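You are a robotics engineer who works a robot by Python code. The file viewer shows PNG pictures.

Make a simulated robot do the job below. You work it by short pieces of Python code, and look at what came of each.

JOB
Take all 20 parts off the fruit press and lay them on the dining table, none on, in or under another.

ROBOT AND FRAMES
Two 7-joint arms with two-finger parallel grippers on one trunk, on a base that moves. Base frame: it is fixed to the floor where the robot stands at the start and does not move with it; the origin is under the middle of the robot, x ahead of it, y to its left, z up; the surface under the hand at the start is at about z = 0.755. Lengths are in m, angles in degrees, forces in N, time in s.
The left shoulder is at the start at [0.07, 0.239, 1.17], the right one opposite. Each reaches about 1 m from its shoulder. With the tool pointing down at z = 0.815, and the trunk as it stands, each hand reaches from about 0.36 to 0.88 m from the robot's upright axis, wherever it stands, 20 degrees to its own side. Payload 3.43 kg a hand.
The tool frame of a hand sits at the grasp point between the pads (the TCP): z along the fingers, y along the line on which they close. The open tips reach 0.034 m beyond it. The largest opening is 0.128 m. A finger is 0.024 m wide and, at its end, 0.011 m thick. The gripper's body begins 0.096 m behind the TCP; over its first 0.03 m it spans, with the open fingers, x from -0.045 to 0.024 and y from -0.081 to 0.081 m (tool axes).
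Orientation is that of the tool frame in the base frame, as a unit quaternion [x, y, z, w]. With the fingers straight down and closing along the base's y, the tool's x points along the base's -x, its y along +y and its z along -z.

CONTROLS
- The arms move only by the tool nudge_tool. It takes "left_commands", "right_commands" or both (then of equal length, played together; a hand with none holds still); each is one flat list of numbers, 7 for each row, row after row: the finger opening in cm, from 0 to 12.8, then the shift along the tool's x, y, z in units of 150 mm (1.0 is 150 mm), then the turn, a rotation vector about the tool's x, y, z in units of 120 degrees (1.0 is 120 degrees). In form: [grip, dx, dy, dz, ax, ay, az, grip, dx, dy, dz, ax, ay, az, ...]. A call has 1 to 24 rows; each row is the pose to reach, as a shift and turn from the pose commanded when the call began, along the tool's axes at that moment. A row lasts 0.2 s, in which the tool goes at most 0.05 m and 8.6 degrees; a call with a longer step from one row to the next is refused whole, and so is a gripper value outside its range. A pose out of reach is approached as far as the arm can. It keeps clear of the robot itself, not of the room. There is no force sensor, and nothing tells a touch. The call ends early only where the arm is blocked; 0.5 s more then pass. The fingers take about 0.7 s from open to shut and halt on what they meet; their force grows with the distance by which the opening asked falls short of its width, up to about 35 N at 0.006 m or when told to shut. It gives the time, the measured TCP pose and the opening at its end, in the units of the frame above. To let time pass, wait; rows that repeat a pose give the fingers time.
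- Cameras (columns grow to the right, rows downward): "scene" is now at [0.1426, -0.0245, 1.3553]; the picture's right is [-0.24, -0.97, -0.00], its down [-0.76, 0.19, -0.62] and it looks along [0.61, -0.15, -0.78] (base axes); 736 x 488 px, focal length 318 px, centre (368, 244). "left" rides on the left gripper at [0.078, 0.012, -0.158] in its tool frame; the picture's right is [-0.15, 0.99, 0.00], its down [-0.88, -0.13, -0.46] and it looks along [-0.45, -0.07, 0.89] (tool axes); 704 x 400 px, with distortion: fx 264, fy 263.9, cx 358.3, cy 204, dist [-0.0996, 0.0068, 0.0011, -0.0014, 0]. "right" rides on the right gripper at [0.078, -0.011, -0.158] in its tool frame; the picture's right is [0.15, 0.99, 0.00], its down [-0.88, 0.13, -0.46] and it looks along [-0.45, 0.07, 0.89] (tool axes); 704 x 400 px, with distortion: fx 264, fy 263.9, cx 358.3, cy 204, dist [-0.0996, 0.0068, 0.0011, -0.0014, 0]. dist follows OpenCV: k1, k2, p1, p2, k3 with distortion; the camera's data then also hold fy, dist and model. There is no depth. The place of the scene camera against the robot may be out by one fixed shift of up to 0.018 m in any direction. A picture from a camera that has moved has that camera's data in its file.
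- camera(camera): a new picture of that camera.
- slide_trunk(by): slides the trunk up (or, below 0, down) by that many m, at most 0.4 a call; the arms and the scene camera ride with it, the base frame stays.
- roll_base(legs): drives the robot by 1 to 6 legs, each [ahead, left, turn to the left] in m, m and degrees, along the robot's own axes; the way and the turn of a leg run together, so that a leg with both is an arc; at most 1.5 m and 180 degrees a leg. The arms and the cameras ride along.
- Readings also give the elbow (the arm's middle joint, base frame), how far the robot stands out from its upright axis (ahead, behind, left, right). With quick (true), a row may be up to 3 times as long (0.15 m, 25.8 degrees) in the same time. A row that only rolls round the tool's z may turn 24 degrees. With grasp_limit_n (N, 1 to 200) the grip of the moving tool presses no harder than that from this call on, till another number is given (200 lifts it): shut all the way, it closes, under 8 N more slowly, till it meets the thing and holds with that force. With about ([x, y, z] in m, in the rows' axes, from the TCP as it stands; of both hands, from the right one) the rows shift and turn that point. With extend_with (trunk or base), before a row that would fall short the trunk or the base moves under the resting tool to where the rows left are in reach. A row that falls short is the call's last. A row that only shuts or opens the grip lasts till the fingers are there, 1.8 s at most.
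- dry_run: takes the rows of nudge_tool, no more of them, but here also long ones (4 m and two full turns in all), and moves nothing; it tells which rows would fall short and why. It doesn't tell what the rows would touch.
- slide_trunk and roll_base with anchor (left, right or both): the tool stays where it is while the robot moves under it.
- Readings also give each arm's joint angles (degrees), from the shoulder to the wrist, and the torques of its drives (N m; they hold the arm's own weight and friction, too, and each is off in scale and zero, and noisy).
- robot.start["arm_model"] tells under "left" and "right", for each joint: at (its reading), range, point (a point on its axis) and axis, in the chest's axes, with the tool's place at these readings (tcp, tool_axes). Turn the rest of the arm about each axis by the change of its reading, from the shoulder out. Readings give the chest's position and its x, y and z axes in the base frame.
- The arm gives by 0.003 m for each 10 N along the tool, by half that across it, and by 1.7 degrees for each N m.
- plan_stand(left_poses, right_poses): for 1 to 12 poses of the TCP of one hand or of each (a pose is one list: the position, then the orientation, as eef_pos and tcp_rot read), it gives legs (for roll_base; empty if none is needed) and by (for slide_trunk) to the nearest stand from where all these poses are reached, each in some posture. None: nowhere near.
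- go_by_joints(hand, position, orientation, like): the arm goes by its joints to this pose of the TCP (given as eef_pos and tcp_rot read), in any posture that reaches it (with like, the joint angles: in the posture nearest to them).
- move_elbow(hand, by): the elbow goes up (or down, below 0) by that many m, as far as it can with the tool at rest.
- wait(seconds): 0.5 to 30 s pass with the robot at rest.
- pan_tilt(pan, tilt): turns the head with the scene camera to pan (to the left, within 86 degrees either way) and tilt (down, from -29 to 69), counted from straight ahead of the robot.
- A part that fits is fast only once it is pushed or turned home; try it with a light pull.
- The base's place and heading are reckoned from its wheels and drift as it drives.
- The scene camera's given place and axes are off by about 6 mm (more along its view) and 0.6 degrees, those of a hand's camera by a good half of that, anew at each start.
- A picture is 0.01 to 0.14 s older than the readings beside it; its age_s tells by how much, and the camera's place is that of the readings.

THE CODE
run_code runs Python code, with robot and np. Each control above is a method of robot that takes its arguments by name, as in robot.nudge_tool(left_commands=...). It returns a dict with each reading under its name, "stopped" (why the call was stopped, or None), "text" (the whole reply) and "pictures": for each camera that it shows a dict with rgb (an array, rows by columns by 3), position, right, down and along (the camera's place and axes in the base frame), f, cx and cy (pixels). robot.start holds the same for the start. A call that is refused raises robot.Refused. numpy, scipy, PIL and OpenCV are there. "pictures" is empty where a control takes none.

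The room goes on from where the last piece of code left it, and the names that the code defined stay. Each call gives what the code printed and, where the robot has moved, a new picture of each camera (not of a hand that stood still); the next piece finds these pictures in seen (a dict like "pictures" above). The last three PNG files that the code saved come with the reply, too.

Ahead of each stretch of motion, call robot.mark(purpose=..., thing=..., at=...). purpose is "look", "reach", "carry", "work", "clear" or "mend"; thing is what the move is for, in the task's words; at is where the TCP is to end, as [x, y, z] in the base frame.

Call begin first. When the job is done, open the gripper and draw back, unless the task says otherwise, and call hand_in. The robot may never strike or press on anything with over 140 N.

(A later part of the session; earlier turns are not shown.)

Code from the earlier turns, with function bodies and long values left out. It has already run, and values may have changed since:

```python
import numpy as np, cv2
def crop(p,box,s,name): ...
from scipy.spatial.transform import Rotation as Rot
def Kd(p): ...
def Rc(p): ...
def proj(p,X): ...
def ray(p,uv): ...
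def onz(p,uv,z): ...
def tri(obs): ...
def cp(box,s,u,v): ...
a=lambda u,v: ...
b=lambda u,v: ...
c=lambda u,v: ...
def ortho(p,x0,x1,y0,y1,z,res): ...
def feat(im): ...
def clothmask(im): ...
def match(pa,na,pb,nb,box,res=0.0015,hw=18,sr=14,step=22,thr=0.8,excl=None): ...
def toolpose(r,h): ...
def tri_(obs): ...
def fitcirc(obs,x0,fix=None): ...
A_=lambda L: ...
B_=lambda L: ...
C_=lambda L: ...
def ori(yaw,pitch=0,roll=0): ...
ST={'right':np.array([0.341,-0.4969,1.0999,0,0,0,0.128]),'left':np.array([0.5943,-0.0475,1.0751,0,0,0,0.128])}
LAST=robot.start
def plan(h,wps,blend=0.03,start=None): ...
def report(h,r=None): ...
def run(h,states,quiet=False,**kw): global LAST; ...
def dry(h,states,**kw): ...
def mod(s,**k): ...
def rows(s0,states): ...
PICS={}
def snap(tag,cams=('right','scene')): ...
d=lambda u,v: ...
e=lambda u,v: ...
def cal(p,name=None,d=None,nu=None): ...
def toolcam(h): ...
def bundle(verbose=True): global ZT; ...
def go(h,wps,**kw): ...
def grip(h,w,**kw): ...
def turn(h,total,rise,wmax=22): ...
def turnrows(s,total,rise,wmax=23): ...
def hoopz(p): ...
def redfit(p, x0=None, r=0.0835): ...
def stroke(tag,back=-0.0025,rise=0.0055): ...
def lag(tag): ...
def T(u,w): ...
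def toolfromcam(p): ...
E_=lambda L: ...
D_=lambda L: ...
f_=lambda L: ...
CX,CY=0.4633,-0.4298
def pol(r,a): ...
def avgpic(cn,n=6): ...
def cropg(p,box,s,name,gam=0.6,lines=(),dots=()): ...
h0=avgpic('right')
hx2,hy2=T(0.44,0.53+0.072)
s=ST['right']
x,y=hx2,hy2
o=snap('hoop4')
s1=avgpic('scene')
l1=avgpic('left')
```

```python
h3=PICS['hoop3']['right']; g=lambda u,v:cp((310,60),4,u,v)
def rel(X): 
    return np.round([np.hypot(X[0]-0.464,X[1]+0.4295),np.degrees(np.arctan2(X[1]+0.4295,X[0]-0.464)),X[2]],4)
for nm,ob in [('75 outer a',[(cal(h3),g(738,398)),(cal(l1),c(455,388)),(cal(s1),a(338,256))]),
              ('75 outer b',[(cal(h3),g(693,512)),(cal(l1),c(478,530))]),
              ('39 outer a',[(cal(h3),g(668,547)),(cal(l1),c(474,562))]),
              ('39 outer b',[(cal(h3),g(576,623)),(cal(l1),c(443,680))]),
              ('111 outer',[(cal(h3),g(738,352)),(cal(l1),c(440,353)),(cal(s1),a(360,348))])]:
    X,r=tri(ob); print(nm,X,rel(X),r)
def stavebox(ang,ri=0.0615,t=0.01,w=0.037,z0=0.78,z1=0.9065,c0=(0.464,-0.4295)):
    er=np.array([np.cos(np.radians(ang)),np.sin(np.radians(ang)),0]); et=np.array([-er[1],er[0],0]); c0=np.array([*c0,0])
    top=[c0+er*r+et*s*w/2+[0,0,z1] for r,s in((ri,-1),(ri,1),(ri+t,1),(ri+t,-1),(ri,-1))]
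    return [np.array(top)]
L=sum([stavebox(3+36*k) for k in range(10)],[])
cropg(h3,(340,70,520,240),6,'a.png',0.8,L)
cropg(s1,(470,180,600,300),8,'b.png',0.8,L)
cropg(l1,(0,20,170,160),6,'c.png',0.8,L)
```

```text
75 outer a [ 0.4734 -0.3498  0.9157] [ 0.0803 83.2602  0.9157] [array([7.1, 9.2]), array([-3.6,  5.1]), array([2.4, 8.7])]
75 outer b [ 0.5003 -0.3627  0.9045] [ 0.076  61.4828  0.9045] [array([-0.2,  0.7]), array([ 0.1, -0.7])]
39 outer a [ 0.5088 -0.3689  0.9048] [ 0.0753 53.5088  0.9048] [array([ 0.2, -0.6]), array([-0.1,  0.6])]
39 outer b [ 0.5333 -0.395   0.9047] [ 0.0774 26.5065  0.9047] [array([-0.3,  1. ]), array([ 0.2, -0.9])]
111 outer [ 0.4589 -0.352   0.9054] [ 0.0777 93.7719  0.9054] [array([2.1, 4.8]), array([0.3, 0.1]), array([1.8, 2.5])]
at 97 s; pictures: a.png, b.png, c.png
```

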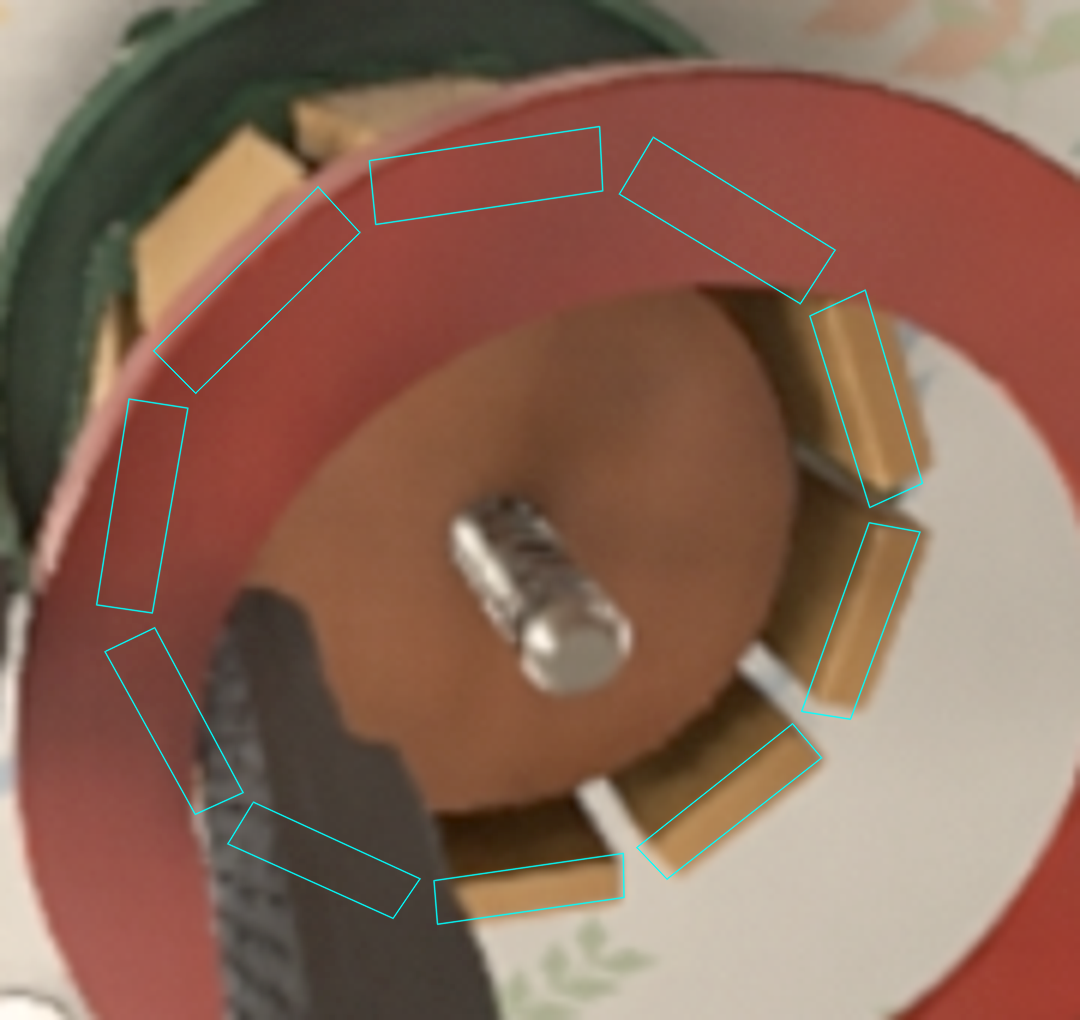

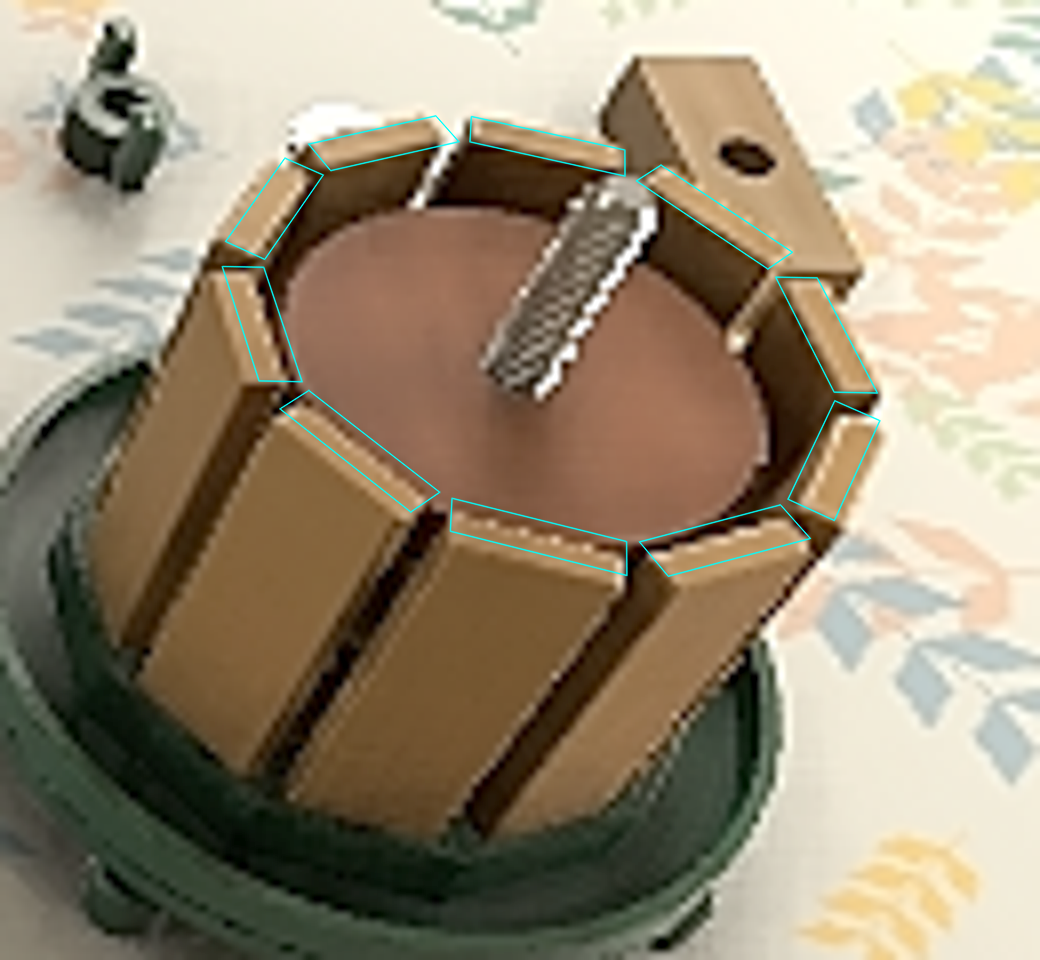

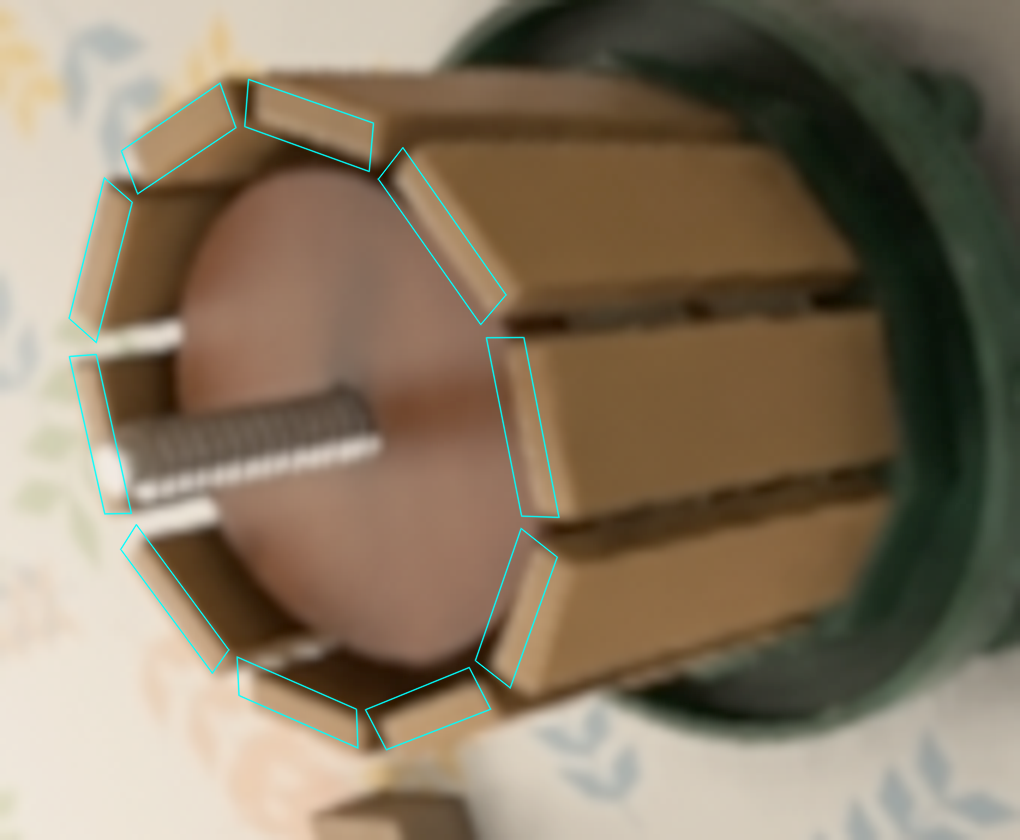

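```python
AM=robot.start['arm_model']
CH0=np.array(LAST['chest position']); CHR=np.array(LAST['chest axes']).T
def fk(h,q,ch=None):
    m=AM[h]; ch=CH0 if ch is None else ch
    R=np.eye(3); t=np.zeros(3); pts_=[]; axs=[]
    for i in range(7):
        p=np.array(m['point'][i]); a_=np.array(m['axis'][i]); a_=a_/np.linalg.norm(a_)
        pts_.append(R@p+t); axs.append(R@a_)
        Ri=Rot.from_rotvec(a_*np.radians(q[i]-m['at'][i])).as_matrix()
        t=R@(p-Ri@p)+t; R=R@Ri
    tcp=R@np.array(m['tcp'])+t; Rt=R@np.array(m['tool_axes']).T
    return CHR@tcp+ch,CHR@Rt,np.array(pts_)@CHR.T+ch,np.array(axs)@CHR.T
t_,R_,P_,A__=fk('right',LAST['right_joint angles']); print(t_,LAST['right_eef_pos'],P_[3],LAST['right_elbow'])
RNG={h:np.array(AM[h]['range']) for h in AM}
def ikstep(h,q,s,iters=6,ch=None):
    q=np.array(q,float); Rg=ori(*s[3:6]); lo,hi=RNG[h].T
    for it in range(iters):
        t,R,Pn,Ax=fk(h,q,ch)
        e_=np.r_[s[:3]-t,0.3*(Rg*Rot.from_matrix(R).inv()).as_rotvec()]
        J=np.r_[np.cross(Ax,t-Pn).T,0.3*Ax.T]
        Jp=J.T@np.linalg.inv(J@J.T+1e-4*np.eye(6))
        gq=np.clip(lo+20-q,0,None)-np.clip(q-hi+20,0,None)
        dq=np.degrees(Jp@e_)+(np.eye(7)-Jp@J)@gq*0.15
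        q=np.clip(q+np.clip(dq,-15,15),lo,hi)
    t,R,Pn,Ax=fk(h,q,ch)
    return q,np.linalg.norm(s[:3]-t),np.degrees((Rg*Rot.from_matrix(R).inv()).magnitude()),Pn
def track(h,q,states,ch=None):
    out=[]
    for s in states:
        q,ep,er,Pn=ikstep(h,q,s,4,ch); out.append((q,ep,er,Pn))
    return out
RS=0.0685; ZTOP=0.907; ZTAB=0.7555; AL=40
def dirv(a): return np.array([np.cos(np.radians(a)),np.sin(np.radians(a)),0])
def pickstate(th,yaw,p,depth=0.010,t0=0.005,g=0.026,c=None,rs=None):
    R=ori(yaw,p); z=R.apply([0,0,1]); hz=np.array([z[0],z[1],0]); hz/=np.linalg.norm(hz); al=np.radians(abs(p))
    c=np.array([CX,CY,0]) if c is None else np.array([*c,0])
    tip=c+dirv(th)*(rs or RS)-hz*(t0-0.012*np.cos(al))+[0,0,ZTOP-depth+0.012*np.sin(al)]
    return np.r_[tip-0.034*z,yaw,p,0,g]
qh=np.array([70,75,-62,122,-88,100,-118.])
for th in range(-177,180,36):
    line=[]
    for az in (th-90,th+90):
        az=(az+180)%360-180
        best=[]
        for p,yaw in ((-AL,az),(-AL,az-360),(AL,az-180),(AL,az+180)):
            if not -330<yaw<80: continue
            s0=np.array([CX,CY,0.96,-15,0,0,0]); s1=pickstate(th,yaw,p)
            o=track('right',qh,[s0+(s1-s0)*k/20 for k in range(1,21)]+[s1]*3)[-1]
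            print(th,'az',az,'p',p,'yaw',yaw,np.round(o[0]),'ERR' if o[1]>0.002 or o[2]>1 else '',np.round(o[3][3],2))
```

```text
[ 0.7029 -0.3566  0.8029] [0.7054, -0.3574, 0.8004] [ 0.3991 -0.5004  1.0736] [0.3982, -0.4996, 1.0748]
-177 az 93 p -40 yaw -267 [ 80.  94. -89. 110. -52.  74.  95.]  [ 0.08 -0.67  1.17]
-177 az 93 p 40 yaw -87 [ 62.  94. -73. 110. -51.  73. -86.]  [ 0.08 -0.67  1.18]
-177 az -87 p -40 yaw -87 [ 107.   56. -123.  142. -105.  111.   -8.]  [ 0.33 -0.58  1.23]
-177 az -87 p 40 yaw -267 [ 102.   57. -116.  142. -105.  115.  171.]  [ 0.33 -0.58  1.2 ]
-141 az 129 p -40 yaw -231 [ 88.  79. -97.  93. -55.  99.  65.]  [ 0.19 -0.65  1.16]
-141 az 129 p 40 yaw -51 [  74.   79.  -80.   93.  -57.  102. -113.]  [ 0.18 -0.65  1.14]
-141 az -51 p -40 yaw -51 [  63.   80.  -75.  144. -137.  110.  -62.] ERR [ 0.17 -0.65  1.13]
-141 az -51 p 40 yaw -231 [  65.   80.  -77.  144. -137.  110.  118.] ERR [ 0.17 -0.66  1.13]
-105 az 165 p -40 yaw -195 [ 100.   64. -114.   83.  -62.  109.   34.]  [ 0.29 -0.61  1.19]
-105 az 165 p 40 yaw -15 [  94.   65. -104.   83.  -65.  113. -144.]  [ 0.28 -0.61  1.17]
-105 az -15 p -40 yaw -15 [  58.  101.  -76.  144. -141.   61. -103.] ERR [ 0.04 -0.67  1.2 ]
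-105 az -15 p 40 yaw -195 [  64.  100.  -81.  144. -140.   62.   76.] ERR [ 0.03 -0.67  1.19]
-69 az -159 p -40 yaw -159 [ 104.   52. -122.   86.  -74.  110.    8.]  [ 0.35 -0.56  1.22]
-69 az -159 p 40 yaw 21 [ 102.   53. -118.   86.  -75.  112. -171.]  [ 0.35 -0.56  1.21]
-69 az 21 p -40 yaw 21 [  56.  103.  -72.  126.  -99.   33. -172.]  [ 0.03 -0.66  1.21]
-69 az 21 p 40 yaw -159 [ 58. 102. -74. 126. -99.  34.   8.]  [ 0.02 -0.66  1.21]
-33 az -123 p -40 yaw -123 [ 104.   48. -120.   99.  -90.  109.   -9.]  [ 0.38 -0.54  1.23]
-33 az -123 p 40 yaw -303 [ 101.   49. -115.   99.  -92.  112.  171.]  [ 0.37 -0.54  1.21]
-33 az -123 p 40 yaw 57 [ 107.   47. -124.   99.  -88.  106. -172.] ERR [ 0.38 -0.53  1.24]
-33 az 57 p -40 yaw 57 [  70.   91.  -79.  106.  -61.   53. -172.] ERR [ 0.1  -0.67  1.16]
-33 az 57 p -40 yaw -303 [ 78.  91. -87. 106. -61.  54. 126.]  [ 0.1  -0.67  1.16]
-33 az 57 p 40 yaw -123 [ 61.  91. -70. 106. -60.  53. -54.]  [ 0.1  -0.67  1.17]
3 az -87 p -40 yaw -87 [ 100.   49. -113.  118. -108.  110.  -26.]  [ 0.37 -0.54  1.21]
3 az -87 p 40 yaw -267 [  97.   50. -108.  118. -110.  113.  153.]  [ 0.37 -0.55  1.19]
3 az 93 p -40 yaw -267 [ 84.  76. -91.  90. -51.  77.  94.]  [ 0.21 -0.65  1.15]
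3 az 93 p 40 yaw -87 [ 67.  75. -69.  90. -56.  82. -83.]  [ 0.21 -0.64  1.12]
39 az -51 p -40 yaw -51 [  85.   57.  -95.  138. -130.  112.  -53.]  [ 0.33 -0.58  1.14]
39 az -51 p 40 yaw -231 [  79.   57.  -88.  138. -131.  115.  125.]  [ 0.33 -0.58  1.12]
39 az 129 p -40 yaw -231 [  91.   62. -100.   83.  -51.   95.   70.]  [ 0.3  -0.6   1.16]
39 az 129 p 40 yaw -51 [  80.   62.  -84.   83.  -56.  100. -107.]  [ 0.3  -0.6   1.13]
75 az -15 p -40 yaw -15 [  60.   74.  -70.  144. -142.   93.  -91.] ERR [ 0.2  -0.64  1.1 ]
75 az -15 p 40 yaw -195 [  59.   74.  -70.  144. -142.   93.   89.] ERR [ 0.2  -0.64  1.1 ]
75 az 165 p -40 yaw -195 [  98.   53. -112.   88.  -55.  102.   48.]  [ 0.36 -0.56  1.2 ]
75 az 165 p 40 yaw -15 [  92.   54. -102.   88.  -58.  106. -129.]  [ 0.35 -0.56  1.17]
111 az 21 p -40 yaw 21 [  57.   98.  -73.  144. -130.   46. -134.] ERR [ 0.05 -0.67  1.19]
111 az 21 p 40 yaw -159 [  60.   98.  -77.  144. -130.   46.   45.] ERR [ 0.05 -0.67  1.19]
111 az -159 p -40 yaw -159 [ 104.   47. -119.  103.  -65.  104.   30.]  [ 0.38 -0.54  1.23]
111 az -159 p 40 yaw 21 [ 101.   48. -115.  103.  -66.  107. -149.]  [ 0.38 -0.54  1.21]
147 az 57 p -40 yaw 57 [ 126.  108. -128.  131.  -78.   61. -172.] ERR [-0.   -0.65  1.09]
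147 az 57 p -40 yaw -303 [ 74. 103. -88. 131. -70.  44. 138.]  [ 0.01 -0.66  1.19]
147 az 57 p 40 yaw -123 [ 60. 103. -76. 131. -68.  40. -44.]  [ 0.02 -0.66  1.21]
147 az -123 p -40 yaw -123 [ 108.   47. -123.  123.  -81.  106.   15.]  [ 0.37 -0.54  1.24]
147 az -123 p 40 yaw -303 [ 116.   42. -136.  123.  -78.   96.  172.] ERR [ 0.38 -0.51  1.29]
147 az -123 p 40 yaw 57 [ 106.   48. -121.  123.  -81.  107. -165.]  [ 0.37 -0.54  1.24]
at 97 s; pictures: none, as the robot has not moved
```

```python
SW,STH,SLEN=0.037,0.010,0.127
YAW={111:-159,75:-195,39:-231,3:-267,-33:-303,-69:-159,-105:-195,-141:-231,183:-267,147:-303}
def boxpts(lo,hi,step=0.008):
    ax=[np.linspace(l,h,max(2,int(np.ceil((h-l)/step))+1)) for l,h in zip(lo,hi)]
    return np.array(np.meshgrid(*ax,indexing='ij')).reshape(3,-1).T
def handpts(g):
    P_=[boxpts([-.012,g/2,0],[.012,g/2+.011,.036]),boxpts([-.012,-g/2-.011,0],[.012,-g/2,.036]),
        boxpts([-.013,g/2,-.096],[.013,g/2+.019,0],.012),boxpts([-.013,-g/2-.019,-.096],[.013,-g/2,0],.012),
        boxpts([-.045,-.083,-.16],[.026,.083,-.096],.014),boxpts([.05,-.04,-.195],[.105,.02,-.14],.018),boxpts([-.045,-.045,-.28],[.045,.045,-.16],.03)]
    return np.concatenate(P_)
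def dcyl(X,c,r,z1,z0=0):
    a_=np.hypot(X[:,0]-c[0],X[:,1]-c[1])-r; b_=np.maximum(X[:,2]-z1,z0-X[:,2])
    return np.where((a_<0)&(b_<0),np.maximum(a_,b_),np.hypot(np.maximum(a_,0),np.maximum(b_,0)))
def dbox(X,c,ang,hx_,hy_,z1):
    d_=X[:,:2]-c[:2]; er=dirv(ang)[:2]; et=dirv(ang+90)[:2]
    q_=np.c_[np.abs(d_@er)-hx_,np.abs(d_@et)-hy_,X[:,2]-z1]
    return np.linalg.norm(np.maximum(q_,0),axis=1)+np.minimum(q_.max(1),0)
PLACED=[('cyl',T(0.45,0.72),0.031,0.79),('cyl',T(0.45,0.8),0.02,0.76),('box',T(0.42,0.91),-15,0.05,0.02,0.785),('cyl',T(0.44,0.53),0.084,0.779)]
def clearance(X,staves,stack=0.8955,placed=None,tray=True):
    c0=np.array([CX,CY,0]); o={'spindle':dcyl(X,c0,0.008,0.952).min(),'table':X[:,2].min()-ZTAB}
    if stack: o['stack']=dcyl(X,c0,0.057,stack).min()
    if tray: o['tray']=dcyl(X,c0,0.105,0.798).min()
    for th in staves: o['st%d'%th]=dbox(X,c0+dirv(th)*RS,th,STH/2,SW/2,ZTOP).min()
    for i,p in enumerate(PLACED if placed is None else placed):
        o['pl%d'%i]=(dcyl(X,*p[1:]) if p[0]=='cyl' else dbox(X,*p[1:])).min()
    k=min(o,key=o.get); return round(o[k]*1000),k
def staveintool(th,P_):
    B=boxpts([-STH/2,-SW/2,ZTOP-SLEN],[STH/2,SW/2,ZTOP])
    W=np.array([CX,CY,0])+dirv(th)*RS+B[:,:1]*dirv(th)+B[:,1:2]*dirv(th+90)+B[:,2:]*[0,0,1]
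    return ori(*P_[3:6]).inv().apply(W-P_[:3])
def placestate(th,P_,u,w,az=-15,gap=0.0):
    B=staveintool(th,P_); yaw=az-180; p=P_[4]+90
    W=ori(yaw,p).apply(B); hz=dirv(az)
    xy=T(u,w)-hz[:2]*(W@hz).min()
    return np.r_[xy,ZTAB+gap-W[:,2].min(),yaw,p,0,0]
def carrywps(th,P_,Q):
    P_=mod(P_,g=0); out=dirv(th); left=np.cos(np.radians(th-85))>0.25
    W=[(mod(P_,dz=0.042),0.013)]
    w2=mod(P_,dz=0.065,dpitch=6); w2[:2]+=out[:2]*0.014; W.append((w2,0.025))
    if left:
        w3=mod(P_,z=1.04,pitch=22,yaw=P_[3]+0.25*(Q[3]-P_[3])); w3[:2]+=out[:2]*0.012; W.append((w3,0.045))
        w4=P_+0.45*(Q-P_); w4[2]=1.025; w4[4]=42; w4[3]=P_[3]+0.75*(Q[3]-P_[3]); W.append((w4,0.045))
        w5=P_+0.85*(Q-P_); w5[2]=0.93; w5[3:6]=Q[3:6]; W.append((w5,0.045))
    else:
        w3=P_+0.3*(Q-P_); w3[2]=1.01; w3[4]=10; w3[:2]+=out[:2]*0.02; W.append((w3,0.045))
        w4=P_+0.8*(Q-P_); w4[2]=0.93; w4[4]=42; W.append((w4,0.045))
    W+=[(mod(Q,dz=0.055),0.04),(mod(Q,dz=0.010),0.025),(Q,0.006)]
    return W
def returnwps(Q,P_,hover=0.025):
    Q=mod(Q,g=0.028); z=ori(*Q[3:6]).apply([0,0,1])
    w1=Q.copy(); w1[:3]-=z*0.02; w1[2]+=0.03
    w2=Q+0.35*(P_-Q); w2[2]=0.97
    w3=Q+0.7*(P_-Q); w3[2]=1.015; w3[3:6]=Q[3:6]+0.75*(P_[3:6]-Q[3:6])
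    return [(w1,0.025),(w2,0.045),(w3,0.045),(mod(P_,dz=0.07),0.045),(mod(P_,dz=hover),0.025)]
ORDER=[75,111,39,3,-33,-69,-105,-141,183,147]
SLOT=[(0.35,w) for w in (1.0,1.065,1.13,1.195,1.26)]+[(0.18,w) for w in (1.26,1.195,1.13,1.065,1.0)]
def armpts(Pn): return np.concatenate([np.linspace(Pn[3],Pn[5],12)])
def simseq(dz,verbose=True):
    ch=CH0+[0,0,dz]; q=np.array(LAST['right_joint angles']); q=ikstep('right',q,ST['right'],30,ch)[0]
    rem=list(ORDER); placed=list(PLACED); s=ST['right'].copy()
    for i,th in enumerate(ORDER):
        P_=pickstate(th,YAW[th],-AL); Q=placestate(th,P_,*SLOT[i])
        pa=plan('right',returnwps(s,P_),start=s); pb=plan('right',carrywps(th,P_,Q),start=mod(P_,g=0))
        ta=track('right',q,np.r_[pa,[P_]],ch); tb=track('right',ta[-1][0],pb,ch); q=tb[-1][0]
        ca=min(clearance(ori(*x[3:6]).apply(handpts(x[6]))+x[:3],rem,placed=placed) for x in pa[3:])
        rem.remove(th); B=np.r_[staveintool(th,P_),handpts(0.01)]
        cb=min(clearance(ori(*x[3:6]).apply(B)+x[:3],rem,placed=placed) for x in pb[7:-4])
        carm=min(clearance(armpts(o[3]),rem,placed=placed) for o in ta+tb)
        qs=np.array([o[0] for o in ta+tb]); mar=np.minimum(qs-RNG['right'][:,0],RNG['right'][:,1]-qs).min(0)
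        print(th,len(pa),len(pb),'clr',ca,cb,carm,'err',round(max(o[1] for o in ta+tb)*1000,1),'margin',np.round(mar),'qplace',np.round(q))
        placed.append(('box',T(SLOT[i][0]+SLEN/2,SLOT[i][1]),-15,SLEN/2,0.005,ZTAB+SW)); s=Q
simseq(0); print(); simseq(0.1)
```

```text
75 28 26 clr (16, 'st75') (11, 'st39') (120, 'spindle') err 52.0 margin [31. 34.  0.  8. 22.  2. 37.] qplace [ 129.  107. -147.  102. -142.   24.   46.]
111 17 28 clr (16, 'st111') (28, 'stack') (201, 'table') err 22.0 margin [ 29.  30.   0.   4.  21.   3. 122.] qplace [ 141.  116. -147.   92. -115.   30.    6.]
39 17 28 clr (16, 'st39') (12, 'st3') (188, 'table') err 0.1 margin [20. 26.  0. 14. 40. 20. 72.] qplace [ 150.  121. -145.   80. -102.   38.  -18.]
3 19 24 clr (16, 'st3') (38, 'st-69') (188, 'table') err 1.6 margin [16. 26.  0. 38. 43. 22. 76.] qplace [ 154.  117. -147.   65.  -87.   39.  -37.]
-33 22 27 clr (16, 'st-33') (44, 'pl7') (185, 'table') err 26.2 margin [ 0. 29.  0. 37. 41. 20. 38.] qplace [ 170.  117. -147.   44.  -85.   50.  -55.]
-69 18 24 clr (16, 'st-69') (44, 'pl8') (159, 'table') err 0.1 margin [  0.  12.   1.  39.  60.   6. 118.] qplace [ 151.  135. -111.   69.  -99.   65.  -53.]
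-105 17 22 clr (16, 'st-105') (44, 'pl7') (144, 'table') err 0.0 margin [ 20.   6.  17.  29.  54.   2. 120.] qplace [ 145.  141. -115.   85. -101.   60.  -41.]
-141 17 22 clr (16, 'st-141') (45, 'pl6') (155, 'table') err 0.0 margin [ 26.   7.  23.  18.  49.   4. 102.] qplace [ 127.  137. -124.   98.  -98.   40.  -25.]
183 19 24 clr (16, 'st183') (45, 'pl5') (188, 'table') err 0.0 margin [45. 10. 17.  7. 36. 10. 65.] qplace [ 101.  126. -130.  109. -123.   14.   18.]
147 22 30 clr (16, 'st147') (25, 'stack') (188, 'table') err 59.0 margin [50. 14. 13.  0. 28.  0.  7.] qplace [ 114.  133. -134.  119. -136.   28.   23.]

75 28 26 clr (16, 'st75') (11, 'st39') (153, 'spindle') err 141.9 margin [42. 34.  0.  7.  0.  3. 34.] qplace [ 128.  113. -147.  101. -160.   19.   59.]
111 17 28 clr (16, 'st111') (28, 'stack') (223, 'spindle') err 159.1 margin [ 39.  35.   0.   2.   4.  12. 106.] qplace [ 122.  109. -147.   91. -155.    7.   59.]
39 17 28 clr (16, 'st39') (12, 'st3') (188, 'table') err 116.0 margin [47. 39.  0. 14. 11. 25. 67.] qplace [  67.   83. -131.   68.  -97.  -21.   27.]
3 19 24 clr (16, 'st3') (38, 'st-69') (188, 'table') err 6.4 margin [91. 48. 17. 39. 24. 20. 73.] qplace [  25.   80.  -82.   50. -138.  -24.   62.]
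-33 22 27 clr (16, 'st-33') (44, 'pl7') (189, 'table') err 3.2 margin [23. 10. 59. 10.  0. 59. 59.] qplace [  28.   68.  -88.   14. -153.  -45.   83.]
-69 18 24 clr (16, 'st-69') (44, 'pl8') (188, 'table') err 141.4 margin [ 0.  0. 18. 15.  0. 52. 30.] qplace [  36.   86. -129.   55.  -99.  -51.   42.]
-105 17 22 clr (16, 'st-105') (44, 'pl7') (197, 'table') err 84.9 margin [ 0.  0.  0. 29.  0. 42. 13.] qplace [ 105.  111. -147.   74. -146.  -20.   50.]
-141 17 22 clr (16, 'st-141') (45, 'pl6') (206, 'table') err 65.2 margin [ 1.  0.  0. 18.  0. 45.  0.] qplace [ 108.  117. -147.   87. -149.   -7.   46.]
183 19 24 clr (16, 'st183') (45, 'pl5') (204, 'table') err 34.0 margin [56. 23.  0.  8.  0. 29. 69.] qplace [ 114.  124. -147.   99. -150.    6.   40.]
147 22 30 clr (16, 'st147') (25, 'stack') (204, 'table') err 60.7 margin [47. 14.  0.  0.  8. 11.  5.] qplace [ 123.  133. -147.  108. -148.   19.   29.]
at 97 s; pictures: none, as the robot has not moved
```

```python
def ikstep(h,q,s,iters=6,ch=None,q3=-68):
    q=np.array(q,float); Rg=ori(*s[3:6]); lo,hi=RNG[h].T
    for it in range(iters):
        t,R,Pn,Ax=fk(h,q,ch)
        e_=np.r_[s[:3]-t,0.3*(Rg*Rot.from_matrix(R).inv()).as_rotvec()]
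        J=np.r_[np.cross(Ax,t-Pn).T,0.3*Ax.T]
        Jp=J.T@np.linalg.inv(J@J.T+1e-4*np.eye(6))
        gq=2*(np.clip(lo+15-q,0,None)-np.clip(q-hi+15,0,None)); gq[2]+=0.5*(q3-q[2])
        dq=np.degrees(Jp@e_)+(np.eye(7)-Jp@J)@gq*0.3
        q=np.clip(q+np.clip(dq,-15,15),lo,hi)
    t,R,Pn,Ax=fk(h,q,ch)
    return q,np.linalg.norm(s[:3]-t),np.degrees((Rg*Rot.from_matrix(R).inv()).magnitude()),Pn
P_=pickstate(39,-231,-AL); qp=track('right',qh,[np.array([CX,CY,0.96,-15,0,0,0])*(1-k/20)+P_*k/20 for k in range(1,21)])[-1][0]
for az in (-15,-45,-60,-80,-105):
    for uw in ((0.35,1.0),(0.35,1.2),(0.18,1.0),(0.18,1.2),(0.08,1.1)):
        Q=placestate(39,P_,*uw,az=az)
        tb=track('right',qp,np.r_[plan('right',carrywps(39,P_,Q),start=P_),[Q]*3]); qs=np.array([o[0] for o in tb])
        print(az,uw,np.round(tb[-1][0]),'err',round(max(o[1] for o in tb)*1000,1),'j6min',round(qs[:,5].min()),'elbow',np.round(tb[-1][3][3],2),'wrist',np.round(tb[-1][3][5],2))
```

```text
-15 (0.35, 1.0) [  78.   96. -117.  101. -164.   18.   92.] err 14.7 j6min 18 elbow [ 0.05 -0.67  1.16] wrist [ 0.32 -0.66  0.94]
-15 (0.35, 1.2) [  31.   92.  -81.   64.   29.   19. -106.] err 0.1 j6min 15 elbow [ 0.08 -0.67  1.16] wrist [ 0.26 -0.86  0.94]
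-15 (0.18, 1.0) [ 104.  127. -134.  119. -150.   22.   44.] err 0.1 j6min 21 elbow [-0.15 -0.6   1.09] wrist [ 0.15 -0.62  0.94]
-15 (0.18, 1.2) [-10. 105. -79.  84. -91. -47.  28.] err 0.5 j6min -47 elbow [ 0.09 -0.66  1.25] wrist [ 0.1  -0.81  0.94]
-15 (0.08, 1.1) [  82.  130. -129.  108. -136.   -5.   32.] err 13.2 j6min -5 elbow [-0.18 -0.58  1.18] wrist [ 0.03 -0.69  0.94]
-45 (0.35, 1.0) [  33.   88.  -69.  109. -164.   56.  107.] err 9.3 j6min 56 elbow [ 0.11 -0.67  1.14] wrist [ 0.37 -0.57  0.94]
-45 (0.35, 1.2) [  34.   93.  -78.   82. -164.   22.  106.] err 1.5 j6min 22 elbow [ 0.08 -0.67  1.17] wrist [ 0.32 -0.77  0.94]
-45 (0.18, 1.0) [  31.  101.  -90.  134. -164.   66.  131.] err 89.9 j6min 62 elbow [ 0.05 -0.67  1.21] wrist [ 0.2  -0.51  0.95]
-45 (0.18, 1.2) [ 111.  126. -130.  102. -151.   31.   58.] err 0.1 j6min 27 elbow [-0.14 -0.6   1.07] wrist [ 0.15 -0.72  0.94]
-45 (0.08, 1.1) [ 116.  147. -129.  124. -156.   43.   47.] err 41.3 j6min 42 elbow [-0.23 -0.49  1.  ] wrist [ 0.09 -0.6   0.95]
-60 (0.35, 1.0) [  39.   82.  -71.  108. -161.   73.  111.] err 0.0 j6min 72 elbow [ 0.14 -0.66  1.1 ] wrist [ 0.41 -0.54  0.94]
-60 (0.35, 1.2) [  32.   90.  -70.   84. -155.   40.  105.] err 0.0 j6min 40 elbow [ 0.1  -0.67  1.15] wrist [ 0.36 -0.73  0.94]
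-60 (0.18, 1.0) [  18.   95.  -71.  132. -164.   78.  134.] err 41.4 j6min 78 elbow [ 0.08 -0.67  1.18] wrist [ 0.25 -0.49  0.95]
-60 (0.18, 1.2) [  61.  107. -112.  107. -164.   43.  124.] err 33.6 j6min 43 elbow [-0.02 -0.66  1.2 ] wrist [ 0.2  -0.69  0.94]
-60 (0.08, 1.1) [ 123.  147. -133.  129. -164.   62.   64.] err 53.5 j6min 60 elbow [-0.21 -0.49  0.96] wrist [ 0.12 -0.57  0.94]
-80 (0.35, 1.0) [  47.   73.  -72.  101. -153.   90.  118.] err 0.0 j6min 90 elbow [ 0.19 -0.64  1.07] wrist [ 0.48 -0.52  0.94]
-80 (0.35, 1.2) [  40.   83.  -69.   80. -149.   62.  106.] err 0.0 j6min 62 elbow [ 0.13 -0.66  1.11] wrist [ 0.42 -0.71  0.94]
-80 (0.18, 1.0) [  29.   87.  -71.  128. -158.   95.  137.] err 17.5 j6min 95 elbow [ 0.11 -0.66  1.13] wrist [ 0.31 -0.47  0.94]
-80 (0.18, 1.2) [  19.  101.  -73.  106. -159.   58.  137.] err 0.0 j6min 58 elbow [ 0.06 -0.67  1.22] wrist [ 0.26 -0.66  0.94]
-80 (0.08, 1.1) [   8.  103.  -74.  129. -164.   76.  155.] err 20.0 j6min 76 elbow [ 0.07 -0.66  1.24] wrist [ 0.19 -0.54  0.94]
-105 (0.35, 1.0) [  54.   63.  -73.   85. -144.  105.  127.] err 18.2 j6min 102 elbow [ 0.26 -0.61  1.05] wrist [ 0.57 -0.52  0.94]
-105 (0.35, 1.2) [  49.   71.  -68.   64. -144.   81.  110.] err 9.3 j6min 81 elbow [ 0.21 -0.63  1.07] wrist [ 0.51 -0.71  0.94]
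-105 (0.18, 1.0) [  43.   79.  -75.  117. -140.  109.  148.] err 35.4 j6min 102 elbow [ 0.15 -0.65  1.09] wrist [ 0.4  -0.48  0.94]
-105 (0.18, 1.2) [  30.   92.  -70.   97. -140.   79.  133.] err 27.0 j6min 79 elbow [ 0.09 -0.67  1.16] wrist [ 0.35 -0.67  0.94]
-105 (0.08, 1.1) [  22.   96.  -71.  122. -143.   90.  154.] err 46.4 j6min 90 elbow [ 0.08 -0.67  1.18] wrist [ 0.28 -0.55  0.94]
at 97 s; pictures: none, as the robot has not moved
```

```python
def best_ik(s,h='right',ch=None,q3s=(-110,-95,-80,-65,-50,-35),sing=20):
    res=[]
    for q3 in q3s:
        q=qh.copy(); s0=np.array([CX,CY,0.96,-15,0,0,0]); s2=s.copy()
        q[6]=0; s0[3]=-133; s2[3]=s[3]
        for k in range(1,9): q=ikstep(h,q,s0+(s2-s0)*k/8,3,ch,q3)[0]
        q,ep,er,Pn=ikstep(h,q,s2,10,ch,q3)
        mar=np.minimum(q-RNG[h][:,0],RNG[h][:,1]-q); m=min(mar.min(),q[5]-sing)
        if ep>0.002 or er>1: m=-99
        res.append((round(m),np.round(q),np.round(Pn[3],2)))
    return res
for al in (40,50,58):
    print('alpha',al)
    for th in ORDER:
        r=best_ik(pickstate(th,YAW[th],-al),q3s=(-100,-80,-60)); print('  pick',th,[x[0] for x in r],max(r,key=lambda x:x[0])[1])
    for th,yaw,p in ((-69,-159,al),(-105,-15,-al),(111,-159,al),(75,-15,-al)):
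        r=best_ik(pickstate(th,yaw,p),q3s=(-100,-80,-60)); print('  pick away',th,[x[0] for x in r],max(r,key=lambda x:x[0])[1])
    P_=pickstate(39,-231,-al)
    for az in (-15,15):
        for uw in ((0.35,1.0),(0.35,1.2),(0.18,1.0),(0.18,1.13),(0.18,1.26)):
            r=best_ik(placestate(39,P_,*uw,az=az),q3s=(-80,-60,-40)); print('  place',az,uw,[x[0] for x in r],r[1][1])
```

```text
alpha 40
  pick 75 [11, 6, 1] [  95.   53. -106.   88.  -57.  104.   49.]
  pick 111 [8, 3, -99] [ 101.   49. -114.  103.  -66.  107.   31.]
  pick 39 [20, 15, 10] [ 90.  62. -99.  83. -51.  95.  70.]
  pick 3 [39, 35, 31] [ 90.  76. -99.  90. -49.  76.  93.]
  pick -33 [34, 34, 33] [ 90.  91. -99. 106. -61.  54. 126.]
  pick -69 [4, -99, -99] [ 103.   53. -120.   86.  -75.  111.    8.]
  pick -105 [5, 0, -99] [  99.   64. -112.   83.  -63.  110.   34.]
  pick -141 [16, 14, 11] [  91.   79. -100.   93.  -54.   99.   65.]
  pick 183 [34, 34, 34] [ 90.  94. -99. 110. -53.  75.  95.]
  pick 147 [13, 13, 13] [ 88. 103. -99. 131. -72.  48. 140.]
  pick away -69 [18, 16, 11] [  89.  102.  -99.  126. -100.   42.    6.]
  pick away -105 [-99, -99, -99] [  88.  100. -101.  144. -139.   65. -109.]
  pick away 111 [-99, -99, -99] [  86.   97. -100.  144. -127.   49.   42.]
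  pick away 75 [-99, -99, -99] [  88.   75. -102.  144. -143.   87.  -83.]
  place -15 (0.35, 1.0) [-99, -99, -99] [  73.   96. -112.  102. -164.   18.   94.]
  place -15 (0.35, 1.2) [-1, -1, -1] [  41.   92.  -90.   64.   27.   19. -104.]
  place -15 (0.18, 1.0) [1, 1, 1] [ 103.  126. -134.  119. -151.   21.   46.]
  place -15 (0.18, 1.13) [-13, -14, -15] [  91.  121. -128.   98.  -52.    6.  -48.]
  place -15 (0.18, 1.26) [11, 8, 7] [ 103.  117. -131.   69.  -25.   28.  -79.]
  place 15 (0.35, 1.0) [4, 4, 4] [  34.   93.  -77.   81.    7.   24. -106.]
  place 15 (0.35, 1.2) [-99, -99, -99] [  44.   67.  -59.    2.  -27.   80. -101.]
  place 15 (0.18, 1.0) [3, 1, 1] [  85.  115. -126.  101.  -16.   21.  -99.]
  place 15 (0.18, 1.13) [16, 19, 26] [  80.  108. -128.   74.    4.   43. -115.]
  place 15 (0.18, 1.26) [-99, -99, -99] [   3.   76.  -92.    8.   47.   86. -115.]
alpha 50
  pick 75 [6, 1, -99] [  95.   48. -113.   78.  -49.  109.   43.]
  pick 111 [5, 0, -99] [ 101.   42. -122.   95.  -60.  110.   28.]
  pick 39 [15, 11, 6] [  88.   59. -101.   73.  -43.  100.   64.]
  pick 3 [37, 34, 31] [ 86.  75. -99.  83. -38.  78.  83.]
  pick -33 [28, 27, 26] [ 85.  93. -99. 103. -45.  48. 110.]
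  pick -69 [1, -99, -99] [ 102.   45. -127.   78.  -70.  114.    5.]
  pick -105 [0, -99, -99] [  98.   58. -119.   73.  -56.  115.   28.]
  pick -141 [12, 9, 6] [  89.   75. -103.   84.  -46.  103.   59.]
  pick 183 [40, 40, 40] [  86.   93. -100.  104.  -42.   75.   84.]
  pick 147 [16, 13, 9] [  83.  106. -101.  128.  -56.   39.  120.]
  pick away -69 [5, -2, -8] [  84.  106. -102.  127. -101.   25.    3.]
  pick away -105 [-99, -99, -99] [  85.  103. -108.  144. -160.   61.  -98.]
  pick away 111 [-99, -99, -99] [  81.  103. -104.  144. -147.   36.   50.]
  pick away 75 [-99, -99, -99] [  82.   75. -107.  144. -162.   92.  -79.]
  place -15 (0.35, 1.0) [1, 0, -2] [  31.   95.  -68.  100. -134.   20.   57.]
  place -15 (0.35, 1.2) [3, 3, 2] [ 30.  92. -72.  62. -24.  23. -57.]
  place -15 (0.18, 1.0) [2, 1, 0] [  74.  114. -116.  120. -156.   21.   66.]
  place -15 (0.18, 1.13) [-13, -15, -15] [  66.  114. -112.   98.  -52.    5.  -36.]
  place -15 (0.18, 1.26) [9, 7, 6] [  77.  109. -122.   69.  -13.   27.  -77.]
  place 15 (0.35, 1.0) [6, 5, 4] [ 32.  93. -68.  82. -35.  25. -66.]
  place 15 (0.35, 1.2) [-99, -99, -99] [ 46.  70. -62.   7. -36.  75. -95.]
  place 15 (0.18, 1.0) [-1, -3, -4] [  62.  111. -109.  104.  -25.   17.  -83.]
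  place 15 (0.18, 1.13) [19, 17, 18] [  58.  107. -110.   78.   -1.   37. -106.]
  place 15 (0.18, 1.26) [29, 29, 29] [  15.   89.  -92.   31.   28.   71. -116.]
alpha 58
  pick 75 [1, -99, -99] [  94.   44. -118.   70.  -43.  114.   39.]
  pick 111 [2, -99, -99] [ 101.   37. -127.   89.  -56.  113.   24.]
  pick 39 [10, 6, 3] [  87.   56. -105.   65.  -35.  105.   58.]
  pick 3 [34, 32, 29] [ 83.  74. -99.  78. -29.  81.  76.]
  pick -33 [26, 25, 25] [  81.   93. -100.  101.  -30.   46.   94.]
  pick -69 [-99, -99, -99] [ 101.   40. -133.   71.  -67.  115.    1.]
  pick -105 [-99, -99, -99] [  98.   52. -127.   65.  -50.  115.   22.]
  pick -141 [7, 4, 1] [  88.   72. -106.   76.  -40.  108.   54.]
  pick 183 [38, 39, 39] [ 63.  92. -83.  99. -32.  76.  75.]
  pick 147 [15, 11, 9] [  80.  107. -104.  125.  -38.   35.   99.]
  pick away -69 [-9, -15, -16] [  80.  108. -105.  127. -102.   11.   -1.]
  pick away -105 [-99, -99, -99] [  94.  106. -124.  144. -164.   61.  -92.]
  pick away 111 [-99, -99, -99] [ 101.  108. -127.  144. -157.   30.   50.]
  pick away 75 [-99, -99, -99] [  83.   73. -118.  144. -164.   98.  -72.]
  place -15 (0.35, 1.0) [12, 10, 8] [  34.   94.  -65.   97. -110.   30.   34.]
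  place -15 (0.35, 1.2) [14, 14, 14] [ 33.  90. -66.  58. -49.  34. -37.]
  place -15 (0.18, 1.0) [2, -1, -2] [  42.  111.  -91.  119. -149.   19.   72.]
  place -15 (0.18, 1.13) [-7, -11, -12] [ 46. 111. -97.  97. -54.   9. -27.]
  place -15 (0.18, 1.26) [11, 9, 8] [  54.  105. -106.   68.  -14.   29.  -70.]
  place 15 (0.35, 1.0) [14, 14, 13] [ 35.  92. -65.  82. -59.  34. -43.]
  place 15 (0.35, 1.2) [11, 10, 9] [ 50.  72. -63.  12. -48.  72. -88.]
  place 15 (0.18, 1.0) [0, -4, -6] [ 44. 110. -92. 106. -41.  16. -62.]
  place 15 (0.18, 1.13) [17, 15, 14] [ 47. 107. -98.  81. -14.  35. -92.]
  place 15 (0.18, 1.26) [37, 37, 37] [  24.   93.  -90.   39.    9.   63. -108.]
at 97 s; pictures: none, as the robot has not moved
```

```python
ALPHA={th:(30 if th in (75,111,-105,-69) else 46) for th in ORDER}
AZ=20
SLOTOF={75:(0.06,1.05),111:(0.06,1.12),-105:(0.06,1.19),-69:(0.06,1.26),147:(0.06,0.98),39:(0.225,1.225),3:(0.23,1.157),-33:(0.235,1.089),-141:(0.24,1.02),183:(0.245,0.952)}
def t0of(al): return max(0.0,0.024*np.cos(np.radians(al))-0.0135)
def PQ(th,**k):
    P_=pickstate(th,YAW[th],-ALPHA[th],t0=t0of(ALPHA[th]),**k); return P_,placestate(th,P_,*SLOTOF[th],az=AZ)
def carrywps(th,P_,Q):
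    P_=mod(P_,g=0); out=dirv(th); left=np.cos(np.radians(th-80))>0.25
    W=[(mod(P_,dz=0.040),0.013)]
    w2=mod(P_,dz=0.06,dpitch=6); w2[:2]+=out[:2]*0.014; W.append((w2,0.025))
    if left:
        w3=mod(P_,z=1.035,pitch=P_[4]+60); w3[:2]+=out[:2]*0.012; W.append((w3,0.045))
        w4=P_+0.4*(Q-P_); w4[2]=1.025; w4[4]=Q[4]-10; W.append((w4,0.045))
        w5=P_+0.85*(Q-P_); w5[2]=0.92; w5[3:6]=Q[3:6]; W.append((w5,0.045))
    else:
        w3=P_+0.25*(Q-P_); w3[2]=1.01; w3[4]=P_[4]+45; w3[:2]+=out[:2]*0.02; W.append((w3,0.045))
        w4=P_+0.8*(Q-P_); w4[2]=0.92; w4[4]=Q[4]-8; W.append((w4,0.045))
    W+=[(mod(Q,dz=0.055),0.04),(mod(Q,dz=0.010),0.025),(Q,0.006)]
    return W
def slotbox(th): 
    return ('box',T(*SLOTOF[th])+dirv(AZ)[:2]*SLEN/2,AZ,SLEN/2,0.005,ZTAB+SW)
def simseq(dz,order):
    ch=CH0+[0,0,dz]; q=np.array(LAST['right_joint angles']); q=ikstep('right',q,ST['right'],30,ch)[0]
    rem=list(order); placed=list(PLACED); s=ST['right'].copy()
    for i,th in enumerate(order):
        P_,Q=PQ(th)
        pa=plan('right',returnwps(s,P_),start=s); pb=plan('right',carrywps(th,P_,Q),start=mod(P_,g=0))
        ta=track('right',q,np.r_[pa,[P_]],ch); tb=track('right',ta[-1][0],pb,ch); q=tb[-1][0]
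        ca=min(clearance(ori(*x[3:6]).apply(handpts(x[6]))+x[:3],rem,placed=placed) for x in pa[3:])
        rem.remove(th); B=np.r_[staveintool(th,P_),handpts(0.01)]
        cb=min(clearance(ori(*x[3:6]).apply(B)+x[:3],rem,placed=placed) for x in pb[7:-4])
        cq=clearance(ori(*Q[3:6]).apply(handpts(0.028))+Q[:3],rem,placed=placed)
        qs=np.array([o[0] for o in ta+tb]); mar=np.minimum(qs-RNG['right'][:,0],RNG['right'][:,1]-qs).min(0)
        print(th,len(pa),len(pb),'clr',ca,cb,cq,'err',round(max(o[1] for o in ta+tb)*1000,1),'margin',np.round(mar),'j6min',round(qs[:,5].min()),'qplace',np.round(q))
        placed.append(slotbox(th)); s=Q
ORDER=[39,3,-33,-141,183,147,75,111,-105,-69]
simseq(0,ORDER)
for th in (39,3,75,111,-105,-69):
    P_,Q=PQ(th); W=[w[0] for w in returnwps(ST['right'],P_)]+[P_]+[w[0] for w in carrywps(th,P_,Q)]
    print(th,end=' '); dry('right',W)
```

```text
39 32 30 clr (16, 'st39') (10, 'st3') (4, 'table') err 12.3 margin [69. 31. 20. 15. 54.  0. 36.] j6min 41 qplace [  20.   85.  -85.   26.   18.   74. -115.]
3 22 26 clr (16, 'st3') (19, 'st-69') (4, 'table') err 39.7 margin [14.  0. 33. 26. 99. 39. 55.] j6min 14 qplace [  40.   96.  -99.   58.   14.   53. -117.]
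-33 26 30 clr (16, 'st-33') (30, 'st-69') (4, 'table') err 39.0 margin [31.  0. 54. 28. 29. 51. 55.] j6min -51 qplace [ -21.  105.  -56.   76. -135.  -47.   43.]
-141 19 23 clr (16, 'st-141') (37, 'pl2') (4, 'table') err 100.5 margin [ 7.  0. 76. 23.  0. 29.  1.] j6min -86 qplace [   8.  104.  -70.   90. -148.  -30.   48.]
183 22 26 clr (16, 'st183') (28, 'pl2') (4, 'table') err 107.8 margin [13.  0. 76. 12.  4. 36.  0.] j6min -79 qplace [  15.  104.  -71.  101. -147.  -18.   46.]
147 26 36 clr (16, 'st147') (31, 'stack') (4, 'table') err 138.5 margin [25.  0. 35.  0.  9. 50.  0.] j6min -65 qplace [  33.  115. -109.  111. -129.  -31.   14.]
75 16 27 clr (15, 'st75') (31, 'spindle') (4, 'table') err 96.1 margin [14.  0. 19.  0.  0. 46.  1.] j6min -69 qplace [  24.  103. -117.   89. -121.  -69.   11.]
111 17 28 clr (15, 'st111') (13, 'spindle') (4, 'table') err 100.3 margin [17.  0. 21.  0.  0. 32. 23.] j6min -83 qplace [  -2.   97. -103.   73. -114.  -83.   18.]
-105 17 22 clr (15, 'st-105') (48, 'pl11') (4, 'table') err 120.1 margin [12.  0. 11. 22.  0. 21. 16.] j6min -94 qplace [ -18.   89.  -94.   50. -109.  -93.   29.]
-69 18 24 clr (15, 'st-69') (46, 'pl12') (4, 'table') err 147.5 margin [10.  0. 26. 10.  0.  9. 37.] j6min -106 qplace [ -26.   80.  -92.   17. -104. -101.   46.]
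39 every row is in reach
3 every row is in reach
75 right hand would fall short: row 10, 11, 12, 13, 14 (row 10: joint 4 at its end (1 is at the shoulder); short by 0.161 m and 28.0 degrees; another posture of the arm reaches the last pose; with extend_with the robot looks for a place from which the rows are in reach)
111 right hand would fall short: row 10 (row 10: joint 4 at its end (1 is at the shoulder); short by 0.182 m and 23.0 degrees; another posture of the arm reaches the last pose; with extend_with the robot looks for a place from which the rows are in reach)
-105 every row is in reach
-69 right hand would fall short: row 12, 13 (row 12: the arm is stretched; short by 0.043 m and 0.0 degrees; the last pose is in reach with the trunk moved by -0.05 m; with extend_with the robot looks for a place from which the rows are in reach)
at 97 s; pictures: scene
```

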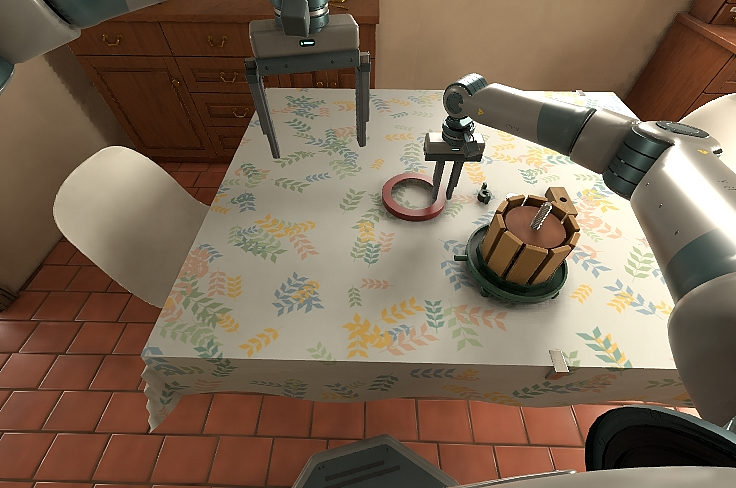

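```python
CH00,CHR00=CH0.copy(),CHR.copy()
def setstand(u,w,hd=-15,dz=0):
    global CH0,CHR
    Rz=Rot.from_euler('z',hd,degrees=True).as_matrix(); CHR=Rz@CHR00; CH0=np.r_[T(u,w),0]+Rz@CH00+[0,0,dz]
def ikstep(h,q,s,iters=6,ch=None,ez=1.12):
    q=np.array(q,float); Rg=ori(*s[3:6]); lo,hi=RNG[h].T
    for it in range(iters):
        t,R,Pn,Ax=fk(h,q,ch)
        e_=np.r_[s[:3]-t,0.3*(Rg*Rot.from_matrix(R).inv()).as_rotvec()]
        J=np.r_[np.cross(Ax,t-Pn).T,0.3*Ax.T]
        Jp=J.T@np.linalg.inv(J@J.T+1e-4*np.eye(6))
        gq=2*(np.clip(lo+15-q,0,None)-np.clip(q-hi+15,0,None))
        Je=np.r_[np.cross(Ax[:3],Pn[3]-Pn[:3])[:,2],np.zeros(4)]
        gq=gq+Je*(ez-Pn[3][2])*400
        dq=np.degrees(Jp@e_)+(np.eye(7)-Jp@J)@gq*0.3
        q=np.clip(q+np.clip(dq,-15,15),lo,hi)
    t,R,Pn,Ax=fk(h,q,ch)
    return q,np.linalg.norm(s[:3]-t),np.degrees((Rg*Rot.from_matrix(R).inv()).magnitude()),Pn
AZ=75
YAW={111:21,75:-195,39:-231,3:-267,-33:57,-69:21,-105:-195,-141:-231,183:-267,147:57}
ALPHA={th:42 for th in YAW}
us=[0.32,0.258,0.196,0.134,0.072]
def seq(order,w1=1.03,w2=1.2):
    global SLOTOF
    SLOTOF=dict(zip(order,[(u,w1) for u in us]+[(u,w2) for u in us]))
def simstatic():
    for th in ORDER:
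        P_,Q=PQ(th); o=[]
        for s in (P_,mod(P_,dz=0.045),Q):
            s0=np.array([CX,CY,0.96,-100,0,0,0]); q=np.array([70,50,-62,100,-88,100,0.])
            q=ikstep('right',q,s0,20)[0]
            r=track('right',q,[s0+(s-s0)*k/12 for k in range(1,13)]+[s]*4)[-1]
            o.append(str(np.round(r[0]).astype(int))+('ERR' if r[1]>0.002 or r[2]>1 else ''))
        print(th,*o)
seq(ORDER)
for st in ((-0.35,0.81),(-0.33,0.74)):
    setstand(*st); print(st); simstatic()
```

```text
(-0.35, 0.81)
39 [ 85  -2 -89  43 -53  94  81] [ 87  -2 -87  44 -53  96  84] [ 69  47 -89  71 -48  60 -87]
3 [ 81  18 -84  75 -64  66 121] [ 83  18 -79  76 -65  70 125] [ 68  55 -89  86 -51  53 -82]
-33 [  89   30  -98  103  -94   40 -172]ERR [  87   31  -88  104  -94   49 -172]ERR [ 65  62 -89  99 -55  48 -78]
-141 [ 82  21 -87  81 -55  86  94] [ 83  21 -82  82 -55  90  98] [ 62  68 -89 110 -60  43 -74]
183 [ 81  32 -87 107 -72  56 139] [ 81  31 -81 108 -72  62 143] [ 58  73 -90 119 -65  39 -71]
147 [  83   28  -93  124 -119   51 -148] [  82   28  -84  125 -113   58 -151] [  67   50  -82   48  -45   80 -105]
75 [  90  -15 -106   22  -45  108   51]ERR [  93  -19 -108   17  -43  115   47]ERR [  64   61  -83   67  -45   72 -101]
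111 [  84   13  -95  125 -140   80  -99] [  84   12  -87  126 -135   85 -103] [ 59  69 -81  81 -46  67 -99]
-105 [  93    1 -111   49  -44  106   46] [  97    1 -111   50  -41  108   48] [ 53  76 -79  92 -46  62 -99]
-69 [  83   30  -92  122 -135   67 -115] [  83   30  -84  123 -130   73 -120] [  48   84  -79  101  -45   57 -101]
(-0.33, 0.74)
39 [ 84  10 -88  60 -54  91  86] [ 85  11 -83  61 -55  95  89] [ 67  53 -86  70 -47  65 -92]
3 [ 81  28 -85  85 -63  66 121] [ 82  27 -79  85 -64  71 125] [ 64  61 -86  84 -49  59 -89]
-33 [  87   40  -96  110  -93   42 -172]ERR [  84   40  -84  110  -92   51 -172]ERR [ 60  68 -84  96 -52  54 -86]
-141 [ 82  31 -87  89 -55  86  93] [ 83  30 -81  90 -54  91  97] [ 55  75 -83 107 -54  49 -85]
183 [ 80  41 -86 114 -70  57 136] [ 80  41 -80 114 -69  63 139] [ 51  81 -83 116 -56  44 -85]
147 [  83   39  -93  132 -118   50 -152] [  82   39  -83  133 -111   57 -154] [  66   51  -80   37  -46   89 -113]
75 [  92   -6 -108   46  -44  105   51] [  95   -5 -107   47  -41  107   53] [  62   63  -80   59  -44   80 -108]
111 [  84   22  -96  135 -141   81  -98] [  83   22  -86  136 -135   86 -102] [  56   72  -78   73  -44   74 -107]
-105 [  92   13 -106   64  -49  104   51] [  96   13 -105   65  -46  107   53] [  50   80  -76   84  -42   69 -108]
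-69 [  82   41  -92  129 -135   65 -118] [  82   41  -83  130 -128   71 -123] [  46   87  -79   93  -39   64 -112]
at 97 s; pictures: none, as the robot has not moved
```

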